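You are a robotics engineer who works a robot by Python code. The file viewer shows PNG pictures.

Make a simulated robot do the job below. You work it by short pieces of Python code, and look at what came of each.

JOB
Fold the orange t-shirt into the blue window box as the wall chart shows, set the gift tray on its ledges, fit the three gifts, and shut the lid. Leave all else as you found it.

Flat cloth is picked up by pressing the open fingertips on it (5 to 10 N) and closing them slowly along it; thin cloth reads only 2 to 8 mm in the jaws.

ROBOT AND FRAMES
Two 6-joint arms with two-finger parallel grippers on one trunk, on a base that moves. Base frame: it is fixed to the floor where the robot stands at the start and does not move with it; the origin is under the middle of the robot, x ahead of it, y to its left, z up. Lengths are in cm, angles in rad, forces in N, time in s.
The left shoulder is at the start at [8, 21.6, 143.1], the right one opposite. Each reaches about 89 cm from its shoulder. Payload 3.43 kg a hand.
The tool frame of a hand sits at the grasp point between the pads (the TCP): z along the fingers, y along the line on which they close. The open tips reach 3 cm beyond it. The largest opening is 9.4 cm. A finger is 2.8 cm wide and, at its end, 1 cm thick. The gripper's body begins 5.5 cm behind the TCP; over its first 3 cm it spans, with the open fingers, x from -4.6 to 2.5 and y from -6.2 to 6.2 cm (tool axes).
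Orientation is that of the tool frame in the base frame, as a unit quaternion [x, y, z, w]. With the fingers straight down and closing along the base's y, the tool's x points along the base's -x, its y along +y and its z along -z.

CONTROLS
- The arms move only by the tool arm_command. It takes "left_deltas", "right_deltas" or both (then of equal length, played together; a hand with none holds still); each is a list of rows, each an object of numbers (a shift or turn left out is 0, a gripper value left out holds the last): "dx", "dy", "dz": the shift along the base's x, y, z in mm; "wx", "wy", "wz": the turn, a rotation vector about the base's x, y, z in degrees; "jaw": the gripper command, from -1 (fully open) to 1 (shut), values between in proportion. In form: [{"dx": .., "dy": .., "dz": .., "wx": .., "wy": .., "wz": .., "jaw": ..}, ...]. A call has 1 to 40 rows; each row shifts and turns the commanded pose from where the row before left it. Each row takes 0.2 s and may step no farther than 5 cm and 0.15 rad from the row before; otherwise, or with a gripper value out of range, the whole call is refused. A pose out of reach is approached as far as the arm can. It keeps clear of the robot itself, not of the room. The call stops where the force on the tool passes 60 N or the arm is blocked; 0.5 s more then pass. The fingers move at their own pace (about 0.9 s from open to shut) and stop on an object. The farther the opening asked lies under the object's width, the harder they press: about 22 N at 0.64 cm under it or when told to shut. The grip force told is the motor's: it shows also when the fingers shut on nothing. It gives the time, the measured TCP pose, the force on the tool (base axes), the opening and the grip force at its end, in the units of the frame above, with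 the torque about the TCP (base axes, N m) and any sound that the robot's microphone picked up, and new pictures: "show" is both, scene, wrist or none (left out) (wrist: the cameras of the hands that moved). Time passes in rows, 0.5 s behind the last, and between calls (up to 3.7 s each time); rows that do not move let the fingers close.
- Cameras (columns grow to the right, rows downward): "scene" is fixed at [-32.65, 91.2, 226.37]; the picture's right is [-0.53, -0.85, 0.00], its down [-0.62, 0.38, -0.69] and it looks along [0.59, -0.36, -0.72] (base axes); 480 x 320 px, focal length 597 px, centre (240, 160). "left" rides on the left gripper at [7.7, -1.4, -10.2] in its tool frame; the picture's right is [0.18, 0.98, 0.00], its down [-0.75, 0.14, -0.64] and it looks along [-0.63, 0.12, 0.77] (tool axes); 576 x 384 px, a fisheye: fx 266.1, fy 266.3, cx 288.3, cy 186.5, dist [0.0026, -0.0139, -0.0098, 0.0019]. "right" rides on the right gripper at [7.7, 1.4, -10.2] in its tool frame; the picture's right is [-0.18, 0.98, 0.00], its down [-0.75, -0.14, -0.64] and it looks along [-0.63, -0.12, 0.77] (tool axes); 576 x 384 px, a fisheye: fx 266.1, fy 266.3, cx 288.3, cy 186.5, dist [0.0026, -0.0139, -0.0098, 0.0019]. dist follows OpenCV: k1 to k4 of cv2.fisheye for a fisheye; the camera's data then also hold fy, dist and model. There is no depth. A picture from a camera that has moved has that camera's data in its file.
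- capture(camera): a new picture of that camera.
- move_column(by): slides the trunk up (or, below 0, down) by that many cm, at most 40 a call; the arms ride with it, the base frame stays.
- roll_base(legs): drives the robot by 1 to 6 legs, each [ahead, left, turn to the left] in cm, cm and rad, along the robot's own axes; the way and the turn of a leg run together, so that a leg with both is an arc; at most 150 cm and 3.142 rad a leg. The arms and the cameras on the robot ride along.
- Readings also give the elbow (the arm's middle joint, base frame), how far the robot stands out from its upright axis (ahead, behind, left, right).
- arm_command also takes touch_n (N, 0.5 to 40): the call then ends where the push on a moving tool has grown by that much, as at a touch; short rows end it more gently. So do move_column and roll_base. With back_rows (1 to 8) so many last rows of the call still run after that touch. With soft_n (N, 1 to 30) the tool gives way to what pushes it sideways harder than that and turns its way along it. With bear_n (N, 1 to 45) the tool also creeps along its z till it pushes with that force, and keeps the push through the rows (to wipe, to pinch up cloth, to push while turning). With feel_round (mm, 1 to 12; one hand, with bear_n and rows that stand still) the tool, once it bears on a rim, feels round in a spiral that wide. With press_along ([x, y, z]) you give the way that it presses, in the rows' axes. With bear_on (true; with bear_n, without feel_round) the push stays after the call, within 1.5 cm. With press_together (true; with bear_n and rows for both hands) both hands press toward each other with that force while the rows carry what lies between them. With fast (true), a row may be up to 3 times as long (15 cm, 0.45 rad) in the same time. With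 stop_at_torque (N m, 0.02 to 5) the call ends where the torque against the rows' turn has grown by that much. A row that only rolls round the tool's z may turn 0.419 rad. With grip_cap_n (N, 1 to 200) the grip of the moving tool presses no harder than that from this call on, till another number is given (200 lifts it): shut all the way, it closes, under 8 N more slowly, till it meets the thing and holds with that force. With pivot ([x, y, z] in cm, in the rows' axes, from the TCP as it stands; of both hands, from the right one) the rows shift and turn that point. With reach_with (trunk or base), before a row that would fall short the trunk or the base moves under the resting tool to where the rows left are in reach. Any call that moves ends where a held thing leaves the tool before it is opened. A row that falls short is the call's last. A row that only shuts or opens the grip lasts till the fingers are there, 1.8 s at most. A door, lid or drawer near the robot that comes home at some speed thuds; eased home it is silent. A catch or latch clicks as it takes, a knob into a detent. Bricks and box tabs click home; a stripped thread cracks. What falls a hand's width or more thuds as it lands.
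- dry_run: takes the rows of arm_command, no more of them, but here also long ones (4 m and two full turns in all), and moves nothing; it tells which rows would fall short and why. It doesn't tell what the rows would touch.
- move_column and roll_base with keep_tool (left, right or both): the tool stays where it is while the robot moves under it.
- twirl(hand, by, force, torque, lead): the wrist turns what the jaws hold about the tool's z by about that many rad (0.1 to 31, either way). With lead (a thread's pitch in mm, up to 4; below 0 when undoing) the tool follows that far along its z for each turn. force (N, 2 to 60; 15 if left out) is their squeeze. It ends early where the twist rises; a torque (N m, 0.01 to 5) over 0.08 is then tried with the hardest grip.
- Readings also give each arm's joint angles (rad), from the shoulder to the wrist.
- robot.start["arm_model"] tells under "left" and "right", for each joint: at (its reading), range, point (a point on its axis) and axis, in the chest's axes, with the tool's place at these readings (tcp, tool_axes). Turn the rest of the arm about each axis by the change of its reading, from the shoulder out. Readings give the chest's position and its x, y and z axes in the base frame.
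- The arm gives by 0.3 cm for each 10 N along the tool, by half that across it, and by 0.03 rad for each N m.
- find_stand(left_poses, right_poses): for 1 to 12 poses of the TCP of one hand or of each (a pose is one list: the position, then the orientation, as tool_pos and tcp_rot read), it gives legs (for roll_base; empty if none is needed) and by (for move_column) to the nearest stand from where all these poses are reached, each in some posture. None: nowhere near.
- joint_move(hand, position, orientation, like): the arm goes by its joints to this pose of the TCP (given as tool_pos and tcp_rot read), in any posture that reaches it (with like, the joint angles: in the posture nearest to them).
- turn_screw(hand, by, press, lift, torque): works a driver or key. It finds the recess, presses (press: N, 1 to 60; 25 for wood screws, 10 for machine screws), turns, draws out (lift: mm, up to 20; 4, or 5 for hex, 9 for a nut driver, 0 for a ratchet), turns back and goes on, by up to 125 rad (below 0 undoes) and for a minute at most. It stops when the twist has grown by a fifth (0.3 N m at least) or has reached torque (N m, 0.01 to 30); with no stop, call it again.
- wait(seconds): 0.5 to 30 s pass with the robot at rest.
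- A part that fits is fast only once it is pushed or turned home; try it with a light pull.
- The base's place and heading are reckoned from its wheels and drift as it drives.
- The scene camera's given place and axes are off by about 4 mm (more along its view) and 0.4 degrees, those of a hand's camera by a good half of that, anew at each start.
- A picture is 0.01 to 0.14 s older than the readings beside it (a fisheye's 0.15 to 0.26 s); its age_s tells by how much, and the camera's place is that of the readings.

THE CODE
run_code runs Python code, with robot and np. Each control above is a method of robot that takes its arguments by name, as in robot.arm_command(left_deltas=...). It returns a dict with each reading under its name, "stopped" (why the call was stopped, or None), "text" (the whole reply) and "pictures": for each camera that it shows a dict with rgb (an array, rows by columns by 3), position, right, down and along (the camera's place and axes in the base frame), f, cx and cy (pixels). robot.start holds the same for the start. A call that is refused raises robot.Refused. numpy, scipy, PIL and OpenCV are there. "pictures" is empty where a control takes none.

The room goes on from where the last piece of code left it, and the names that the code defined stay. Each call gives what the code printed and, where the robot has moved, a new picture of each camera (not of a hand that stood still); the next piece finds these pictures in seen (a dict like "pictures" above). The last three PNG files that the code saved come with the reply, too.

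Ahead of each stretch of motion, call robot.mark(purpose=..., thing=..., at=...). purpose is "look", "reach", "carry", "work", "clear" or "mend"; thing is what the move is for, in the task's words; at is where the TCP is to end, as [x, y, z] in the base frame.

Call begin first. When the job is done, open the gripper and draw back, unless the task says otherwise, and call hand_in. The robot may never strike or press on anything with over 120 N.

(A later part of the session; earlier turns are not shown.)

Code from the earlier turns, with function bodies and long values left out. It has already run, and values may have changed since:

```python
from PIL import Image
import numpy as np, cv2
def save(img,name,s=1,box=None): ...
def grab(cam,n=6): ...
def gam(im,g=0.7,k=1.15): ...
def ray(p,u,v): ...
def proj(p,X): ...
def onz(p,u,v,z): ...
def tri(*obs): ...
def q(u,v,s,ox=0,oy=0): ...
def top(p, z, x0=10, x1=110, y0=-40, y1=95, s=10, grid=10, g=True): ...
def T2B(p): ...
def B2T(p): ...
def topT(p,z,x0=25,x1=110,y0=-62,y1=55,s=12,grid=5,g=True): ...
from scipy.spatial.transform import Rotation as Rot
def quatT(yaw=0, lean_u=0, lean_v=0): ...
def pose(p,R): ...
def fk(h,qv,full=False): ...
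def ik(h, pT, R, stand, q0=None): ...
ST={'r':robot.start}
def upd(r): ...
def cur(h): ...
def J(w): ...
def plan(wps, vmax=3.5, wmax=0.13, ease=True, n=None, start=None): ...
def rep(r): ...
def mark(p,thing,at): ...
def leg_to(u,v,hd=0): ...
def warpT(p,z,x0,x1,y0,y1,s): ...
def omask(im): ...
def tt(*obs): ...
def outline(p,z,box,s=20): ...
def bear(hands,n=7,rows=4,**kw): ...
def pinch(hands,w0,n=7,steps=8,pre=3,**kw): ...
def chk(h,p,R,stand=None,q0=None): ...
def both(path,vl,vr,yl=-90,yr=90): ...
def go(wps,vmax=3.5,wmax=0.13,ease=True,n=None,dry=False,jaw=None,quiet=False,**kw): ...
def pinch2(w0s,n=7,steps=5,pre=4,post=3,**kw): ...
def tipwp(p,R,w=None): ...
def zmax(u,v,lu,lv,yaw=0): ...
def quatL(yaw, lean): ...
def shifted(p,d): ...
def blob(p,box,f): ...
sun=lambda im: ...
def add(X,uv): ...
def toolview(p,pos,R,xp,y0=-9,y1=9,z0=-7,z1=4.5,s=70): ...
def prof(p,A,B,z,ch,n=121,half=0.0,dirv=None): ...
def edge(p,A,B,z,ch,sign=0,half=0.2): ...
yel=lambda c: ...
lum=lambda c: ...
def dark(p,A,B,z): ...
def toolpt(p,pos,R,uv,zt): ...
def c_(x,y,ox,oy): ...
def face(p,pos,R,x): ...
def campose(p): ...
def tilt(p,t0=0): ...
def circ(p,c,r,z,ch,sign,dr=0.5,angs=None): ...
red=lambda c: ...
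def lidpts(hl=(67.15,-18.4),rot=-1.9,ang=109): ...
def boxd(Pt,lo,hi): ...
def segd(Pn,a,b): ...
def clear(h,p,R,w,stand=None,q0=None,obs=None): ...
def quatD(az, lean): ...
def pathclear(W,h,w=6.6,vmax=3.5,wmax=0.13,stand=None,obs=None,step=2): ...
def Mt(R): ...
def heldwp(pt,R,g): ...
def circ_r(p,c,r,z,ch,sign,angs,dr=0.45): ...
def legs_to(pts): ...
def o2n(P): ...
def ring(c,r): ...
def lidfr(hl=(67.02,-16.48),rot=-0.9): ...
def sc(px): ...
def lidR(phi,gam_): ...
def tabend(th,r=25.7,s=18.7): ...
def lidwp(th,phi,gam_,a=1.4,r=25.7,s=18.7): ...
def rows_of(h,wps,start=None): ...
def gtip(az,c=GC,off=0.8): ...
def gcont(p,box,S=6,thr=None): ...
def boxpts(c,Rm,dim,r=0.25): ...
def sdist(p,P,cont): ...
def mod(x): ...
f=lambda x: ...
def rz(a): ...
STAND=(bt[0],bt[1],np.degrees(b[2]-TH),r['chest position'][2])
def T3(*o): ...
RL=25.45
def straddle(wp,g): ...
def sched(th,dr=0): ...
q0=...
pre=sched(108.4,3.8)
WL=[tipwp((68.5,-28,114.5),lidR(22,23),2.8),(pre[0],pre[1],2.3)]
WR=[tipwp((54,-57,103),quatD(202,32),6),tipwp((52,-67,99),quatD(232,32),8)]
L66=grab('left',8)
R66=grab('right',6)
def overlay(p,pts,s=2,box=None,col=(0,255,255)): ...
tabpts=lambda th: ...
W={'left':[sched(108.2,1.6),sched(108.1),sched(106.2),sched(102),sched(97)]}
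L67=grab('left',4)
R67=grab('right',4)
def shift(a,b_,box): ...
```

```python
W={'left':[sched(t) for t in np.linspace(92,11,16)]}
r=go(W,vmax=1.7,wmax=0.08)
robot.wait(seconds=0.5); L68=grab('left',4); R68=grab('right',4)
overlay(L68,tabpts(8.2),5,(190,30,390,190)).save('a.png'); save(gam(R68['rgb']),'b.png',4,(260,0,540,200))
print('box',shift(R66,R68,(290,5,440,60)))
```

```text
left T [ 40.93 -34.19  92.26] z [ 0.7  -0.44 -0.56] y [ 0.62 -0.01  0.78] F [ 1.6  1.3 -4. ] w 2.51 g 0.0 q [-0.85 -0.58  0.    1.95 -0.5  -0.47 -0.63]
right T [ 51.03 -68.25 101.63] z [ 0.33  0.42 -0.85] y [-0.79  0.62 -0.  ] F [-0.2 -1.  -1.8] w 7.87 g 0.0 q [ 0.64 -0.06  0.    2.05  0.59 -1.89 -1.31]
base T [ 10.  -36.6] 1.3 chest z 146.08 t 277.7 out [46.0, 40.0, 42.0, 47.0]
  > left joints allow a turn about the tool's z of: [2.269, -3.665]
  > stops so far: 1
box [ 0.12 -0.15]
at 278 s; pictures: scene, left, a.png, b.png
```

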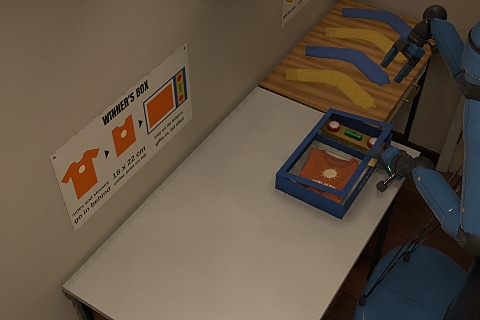

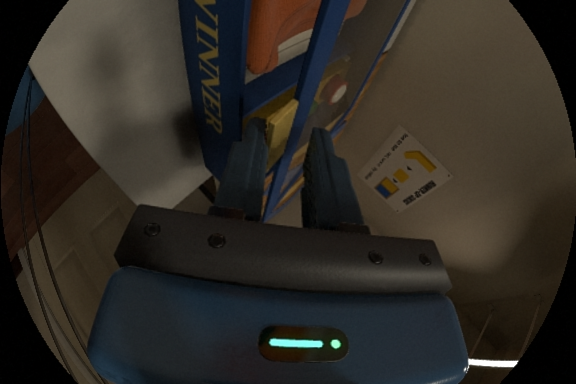

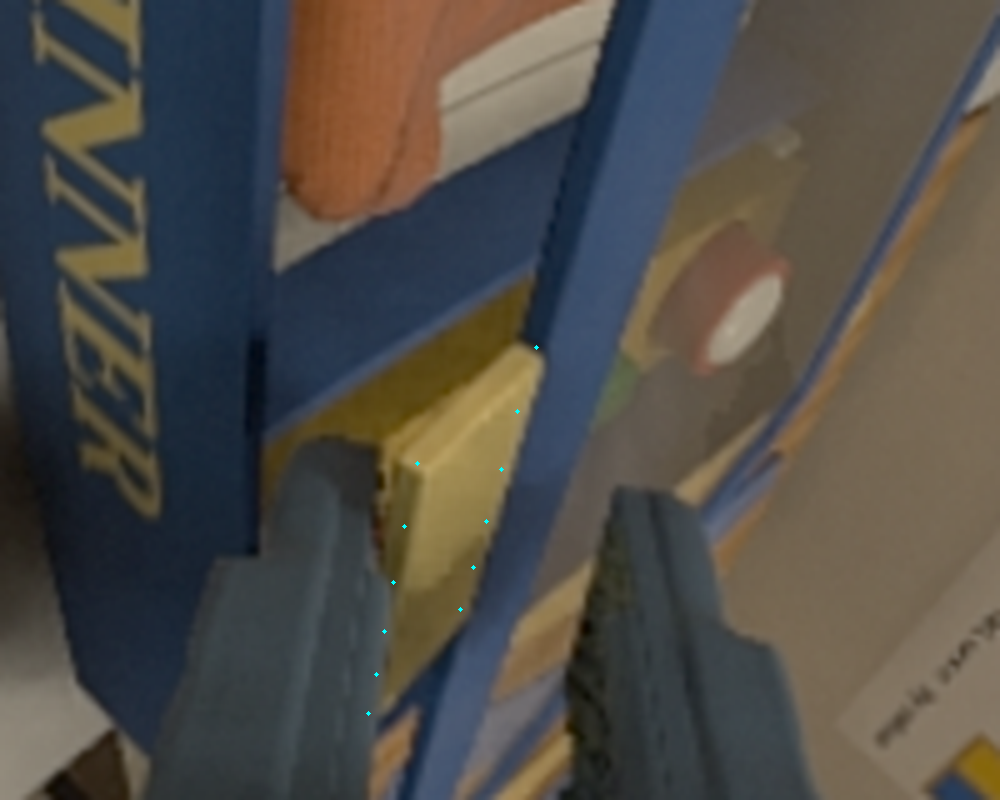

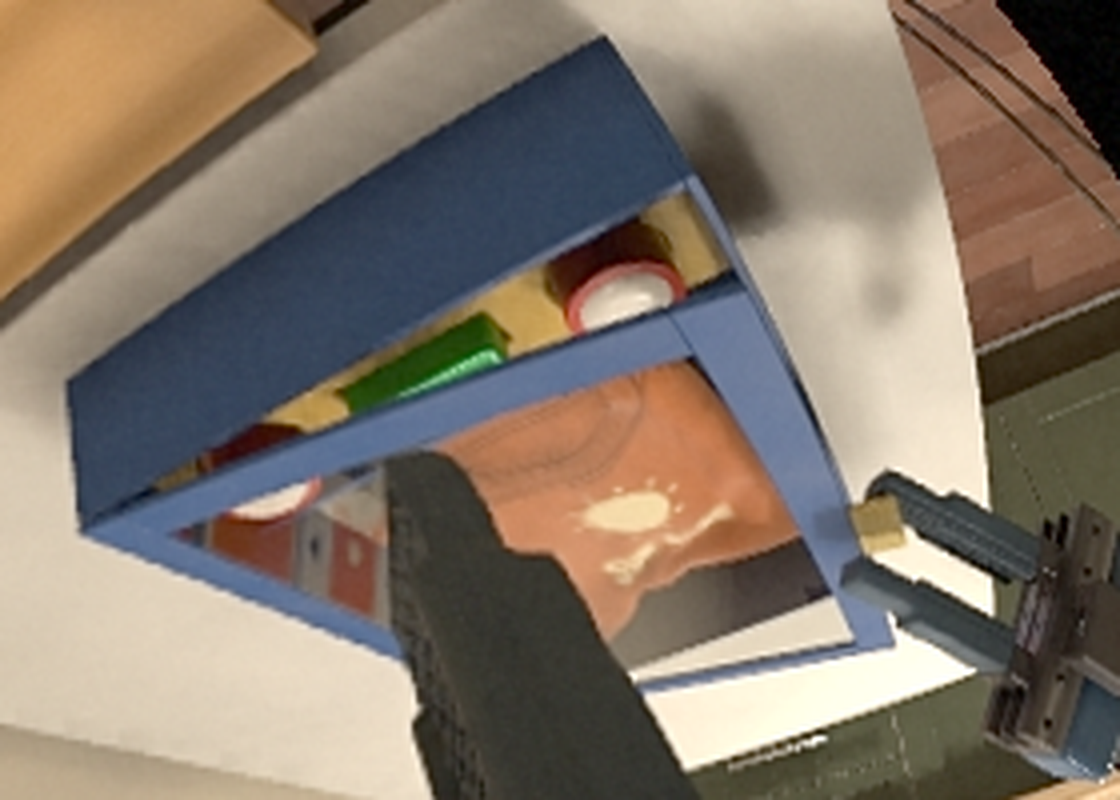

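```python
W={'left':[sched(t) for t in (8,5,3,1.5,0.2)]}
r=go(W,vmax=0.35,wmax=0.03,touch_n=6)
p_,R_=cur('left'); print(straddle((p_,R_),2.5))
r=upd(robot.wait(seconds=0.5)); print(B2T(r['left_contact_force']).round(1))
L69=grab('left',4); R69=grab('right',4)
overlay(L69,tabpts(0),5,(190,30,390,190)).save('a.png'); save(gam(R69['rgb']),'b.png',4,(260,0,540,200))
print('box',shift(R66,R69,(290,5,440,60)))
```

```text
STOPPED stopped in row 16 (left hand): the force on the tool changed by as much as was asked; the commanded pose now lies on the row's line, as far along as the tool got
left T [ 40.55 -34.33  88.09] z [ 0.71 -0.44 -0.54] y [ 0.6  -0.01  0.8 ] F [ 2.9  1.4 -2.7] w 2.32 g 1.1 q [-0.9  -0.54  0.    1.78 -0.81 -0.38 -0.3 ]
right T [ 51.02 -68.25 101.62] z [ 0.33  0.42 -0.85] y [-0.79  0.62 -0.  ] F [-0.6 -1.8 -1.7] w 7.87 g 0.0 q [ 0.64 -0.06  0.    2.05  0.59 -1.89 -1.31]
base T [ 10.  -36.6] 1.3 chest z 146.08 t 282.0 out [46.0, 40.0, 42.0, 47.0]
  > left joints allow a turn about the tool's z of: [2.618, -3.316]
  > heard: click
  > stops so far: 1
  > stopped in row 16 (left hand): the force on the tool changed by as much as was asked; the commanded pose now lies on the row's line, as far along as the tool got
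{'lo': np.float64(-1.5), 'hi': np.float64(0.2), 'ov_lo': np.float64(1.15), 'ov_up': np.float64(3.31), 'wall': np.float64(0.78)}
[ 2.2  1.4 -2.4]
box [ 0.18 -0.24]
at 282 s; pictures: scene, left, a.png, b.png
```

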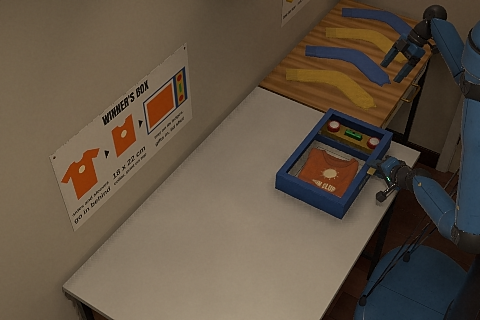

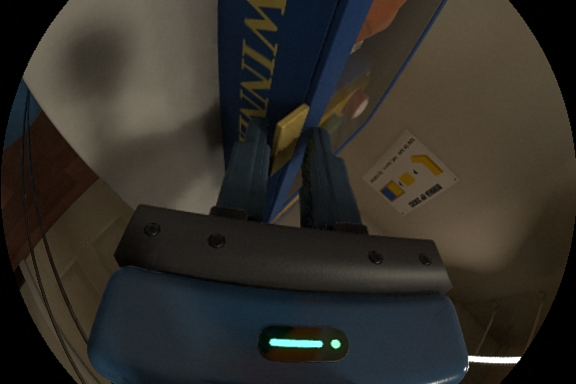

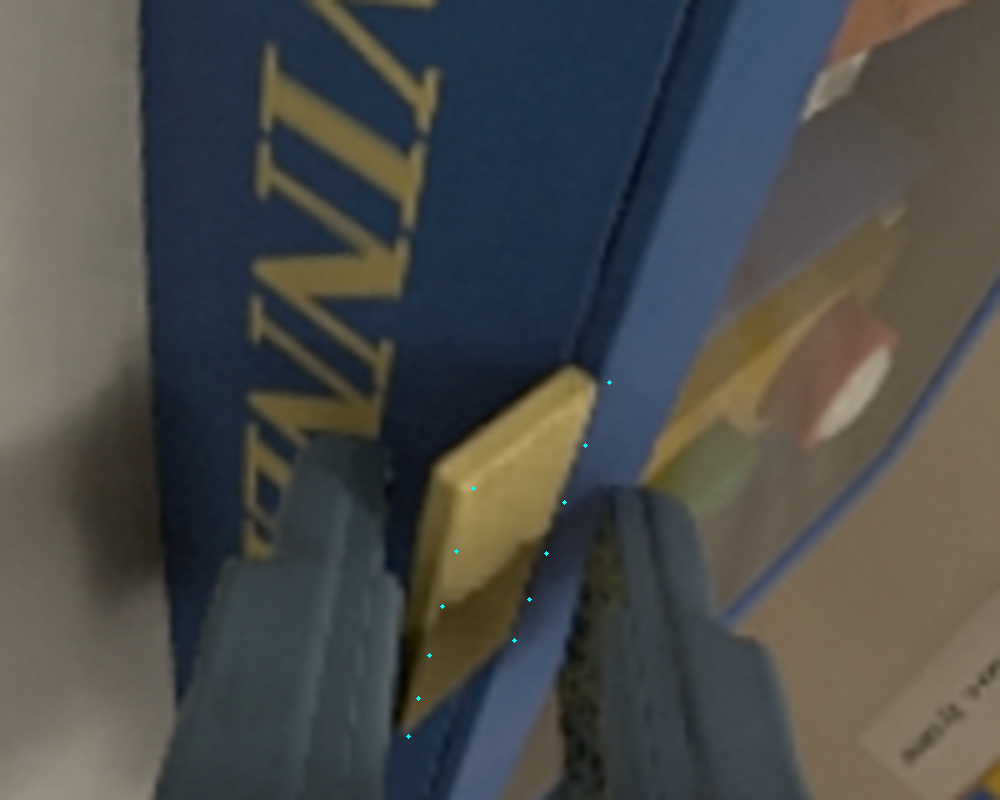

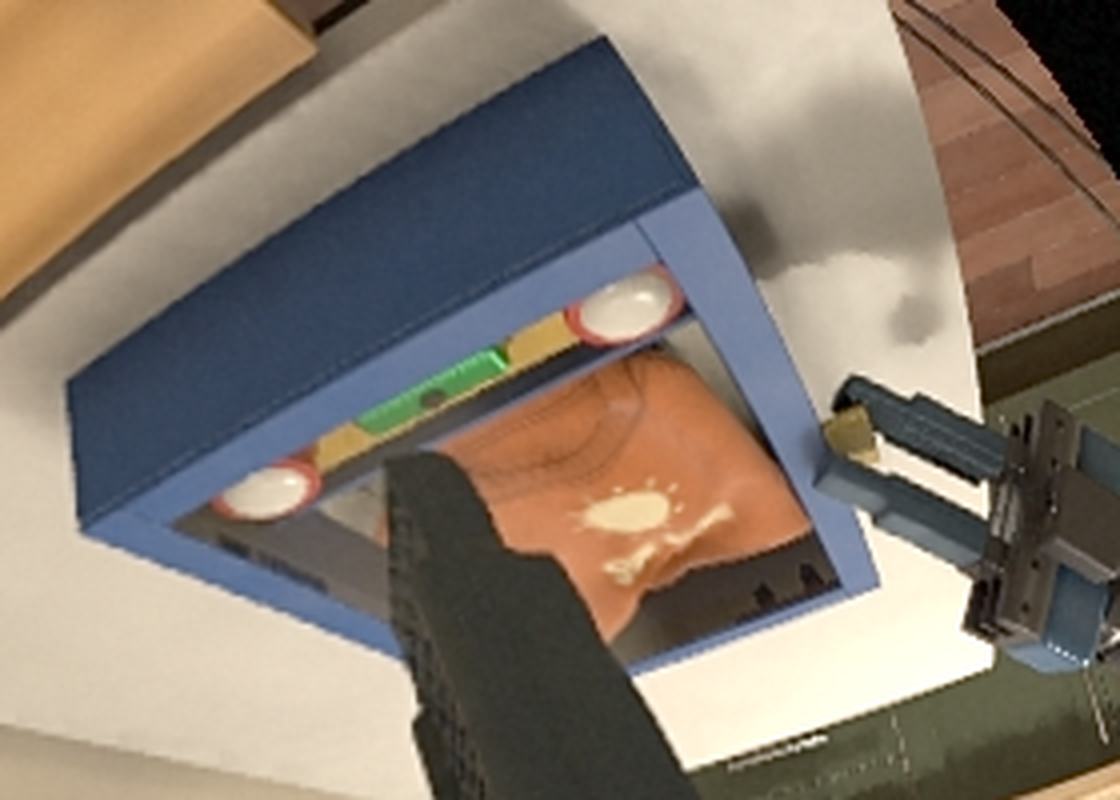

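```python
LID,WALL=lidpts((66.95,-16.45),-0.9,0); TAB=np.array([tabend(0,r_,s_)-[0,0,0.1] for r_ in np.linspace(23.5,RL,5) for s_ in np.linspace(16.2,21.2,11)])
p_,R_=cur('left'); f=Mt(R_)[:,2]
W={'left':[(p_-1.6*f+[0,0.8,0],R_,3.6),(p_-3.6*f+[0,5,0.3],R_,5.5),(np.array([38.5,-16,95]),lidR(42,20),8),(np.array([40,-3,99]),lidR(28,10),9.4)]}
rows=plan(W,2.6,0.1)['left_deltas']; p,R=p_,R_; O=np.vstack([LID,WALL,TAB]); qq=ST['r']['left_joint angles']; out=[]
for rw in rows:
    p=p+B2T([rw['dx'],rw['dy'],rw['dz']])/10;R=Rot.from_rotvec(np.radians([rw['wx'],rw['wy'],rw['wz']]))*R
    d,qq,e=clear('left',p,R,2.4,None,qq,O); out.append(d['fing'])
print(out); go(W,vmax=2.6,wmax=0.1,dry=True)
```

```text
[0.5, 0.5, 1.7, 2.9, 3.3, 3.8, 4.4, 5.0, 5.7, 6.5, 7.8, 9.0, 10.6, 12.5, 14.0, 14.7]
16 rows left hand would fall short: row 7, 8, 9, 10, 11, 12, 13, 14, 15, 16 (row 7: the arm would meet the robot's body; short by 0.3 cm and 0.0 rad; no clear posture reaches the last pose from here; it does with the base -7.1 cm ahead and 7.1 to the left; it does with the tool turned by [0.175, 0.471, 0.122] rad about the base axes; with reach_with the robot looks for a place from which the rows are in reach)
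at 282 s; pictures: scene
```

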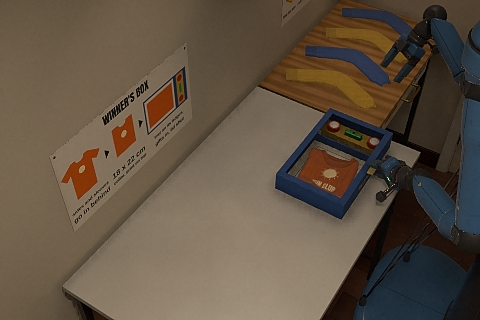

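```python
W={'left':[(p_-1.3*f+[0,1.0,0],R_,3.6),(p_+[-1.4,5.8,2.2],lidR(48,20),5.0),(np.array([42,-22,96.5]),lidR(34,12),7.5),(np.array([46,-10,101]),lidR(22,6),9.4)]}
rows=plan(W,2.4,0.1)['left_deltas']; p,R=p_,R_; qq=ST['r']['left_joint angles']; out=[]
for rw in rows:
    p=p+B2T([rw['dx'],rw['dy'],rw['dz']])/10;R=Rot.from_rotvec(np.radians([rw['wx'],rw['wy'],rw['wz']]))*R
    w_=(1-rw['jaw'])*4.7; d,qq,e=clear('left',p,R,w_,None,qq,O); d0,_,_=clear('left',p,R,2.4,None,qq,O); out.append((d0['fing'],d['fing'],d['body']))
print(out); t_=robot.dry_run(left_deltas=rows)['text']; print(t_)
if 'every row' in t_ and min(min(o[:2]) for o in out)>=0.4:
    mark('clear','lid',W['left'][-1][0])
    r=upd(robot.arm_command(left_deltas=rows,right_deltas=[dict(jaw=-1)]*len(rows))); rep(r)
    r=upd(robot.wait(seconds=1.0))
    L70=grab('left',6); R70=grab('right',6); S70=grab('scene',8)
    save(gam(L70['rgb']),'a.png',2); save(gam(R70['rgb']),'b.png',4,(260,0,540,200)); save(gam(S70['rgb']),'c.png',2.5)
```

```text
[(0.6, 0.8, 6.5), (0.5, 1.2, 7.7), (1.0, 1.6, 8.6), (2.1, 2.8, 9.5), (2.7, 3.1, 10.3), (3.5, 3.6, 11.3), (4.6, 4.5, 12.4), (5.7, 5.3, 13.3), (6.6, 6.0, 14.1), (7.6, 6.7, 14.9), (8.4, 7.5, 15.9), (9.5, 8.4, 16.8), (10.3, 9.3, 17.6), (11.1, 10.1, 18.1), (11.5, 10.5, 18.3)]
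every row is in reach
left T [ 45.95  -9.91 100.93] z [ 0.37 -0.12 -0.92] y [ 0.93 -0.02  0.37] F [-1.3  0.6 -2.3] w 9.35 g 0.0 q [ 0.32 -0.33  0.    2.31  0.24 -1.66 -1.9 ]
right T [ 51.04 -68.25 101.6 ] z [ 0.33  0.42 -0.85] y [-0.79  0.62 -0.  ] F [-0.3 -2.2 -1.7] w 9.39 g 0.2 q [ 0.64 -0.06  0.    2.04  0.59 -1.89 -1.31]
base T [ 10.  -36.6] 1.3 chest z 146.08 t 285.8 out [47.0, 40.0, 38.0, 47.0]
  > left joints allow a turn about the tool's z of: [1.047, -4.887]
  > right joints allow a turn about the tool's z of: [4.189, -1.571]
  > stops so far: 1
at 287 s; pictures: scene, right, left, a.png, b.png, c.png
```

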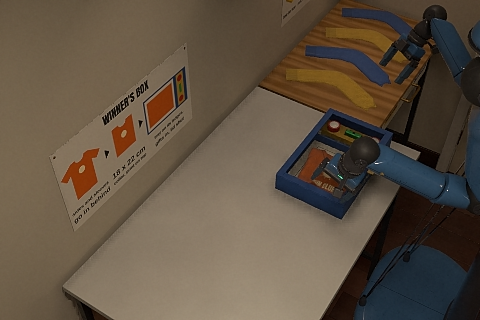

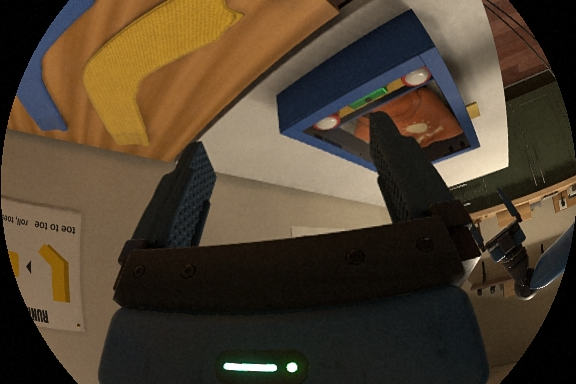

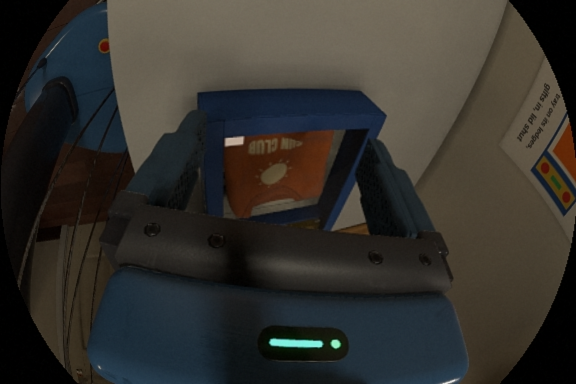

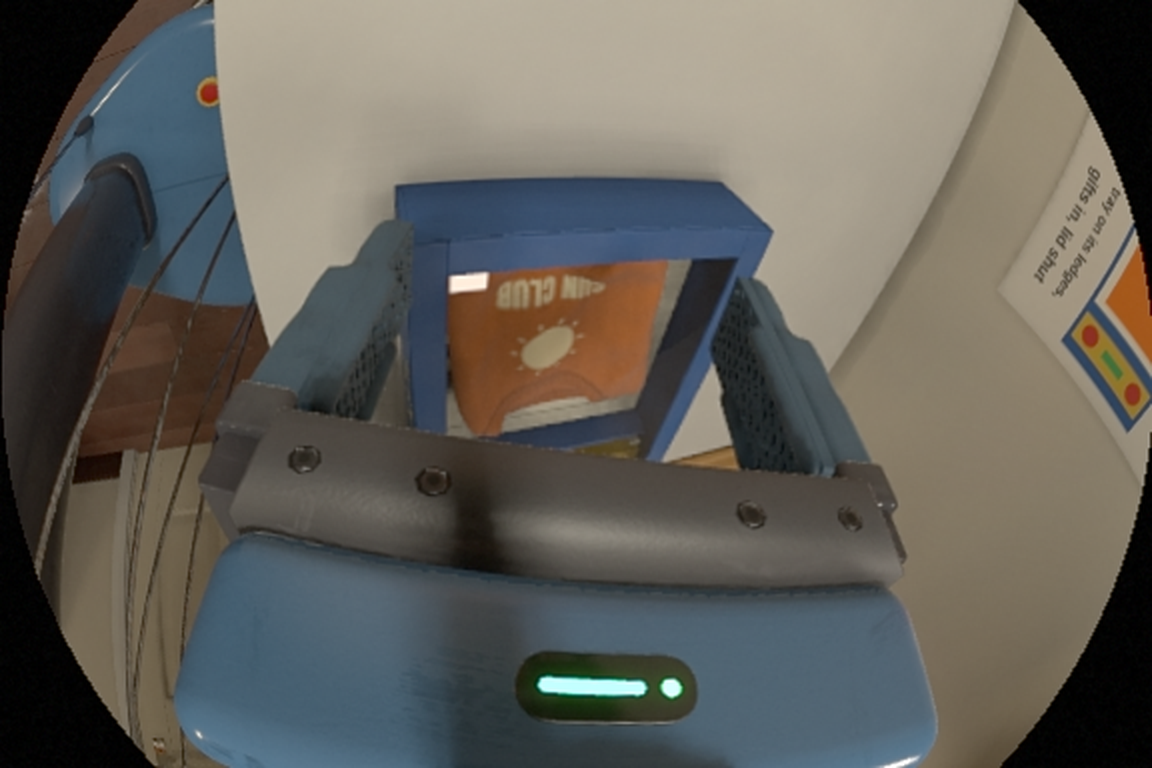

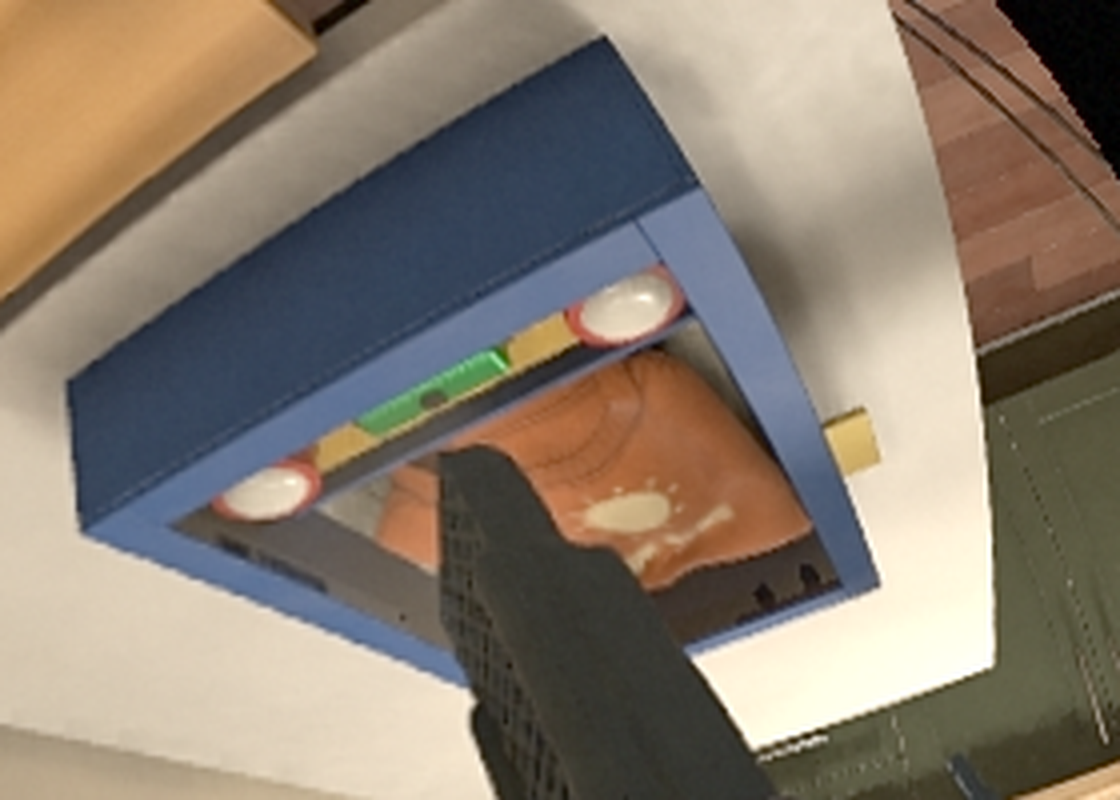

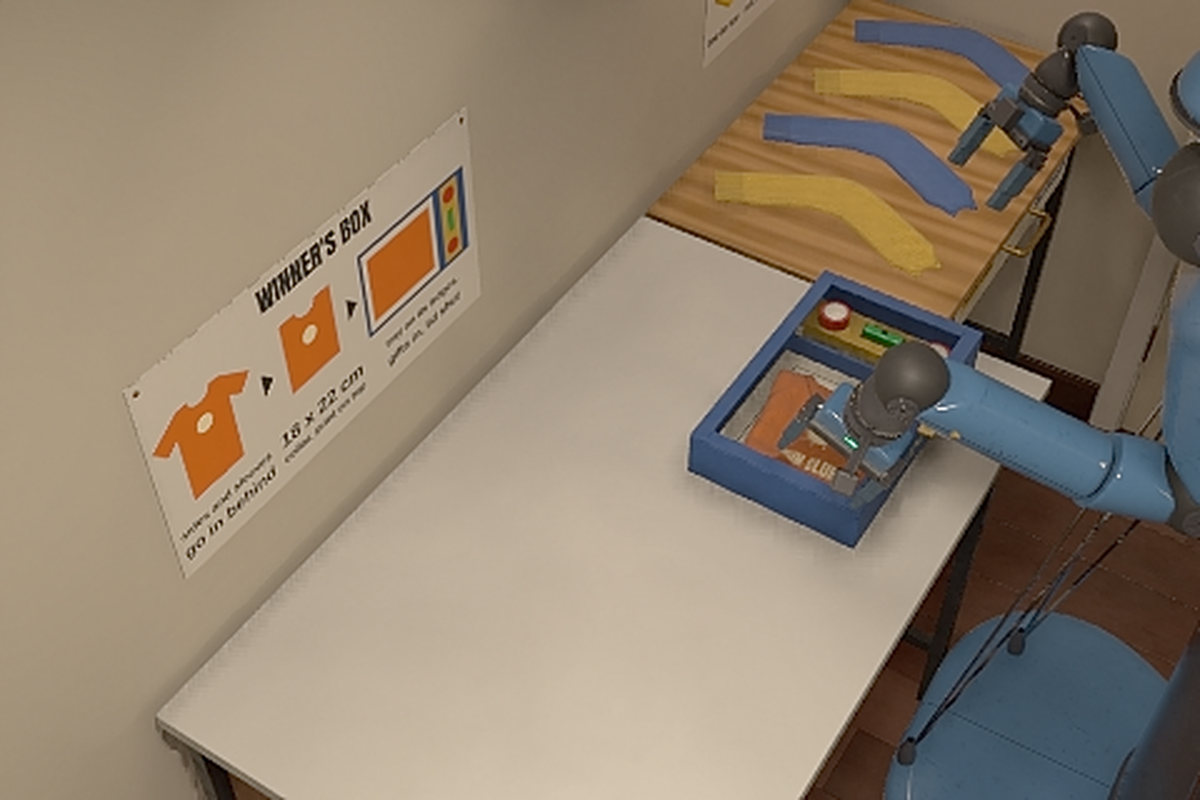

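Request:
hand_in()

```text
Handed in.
```

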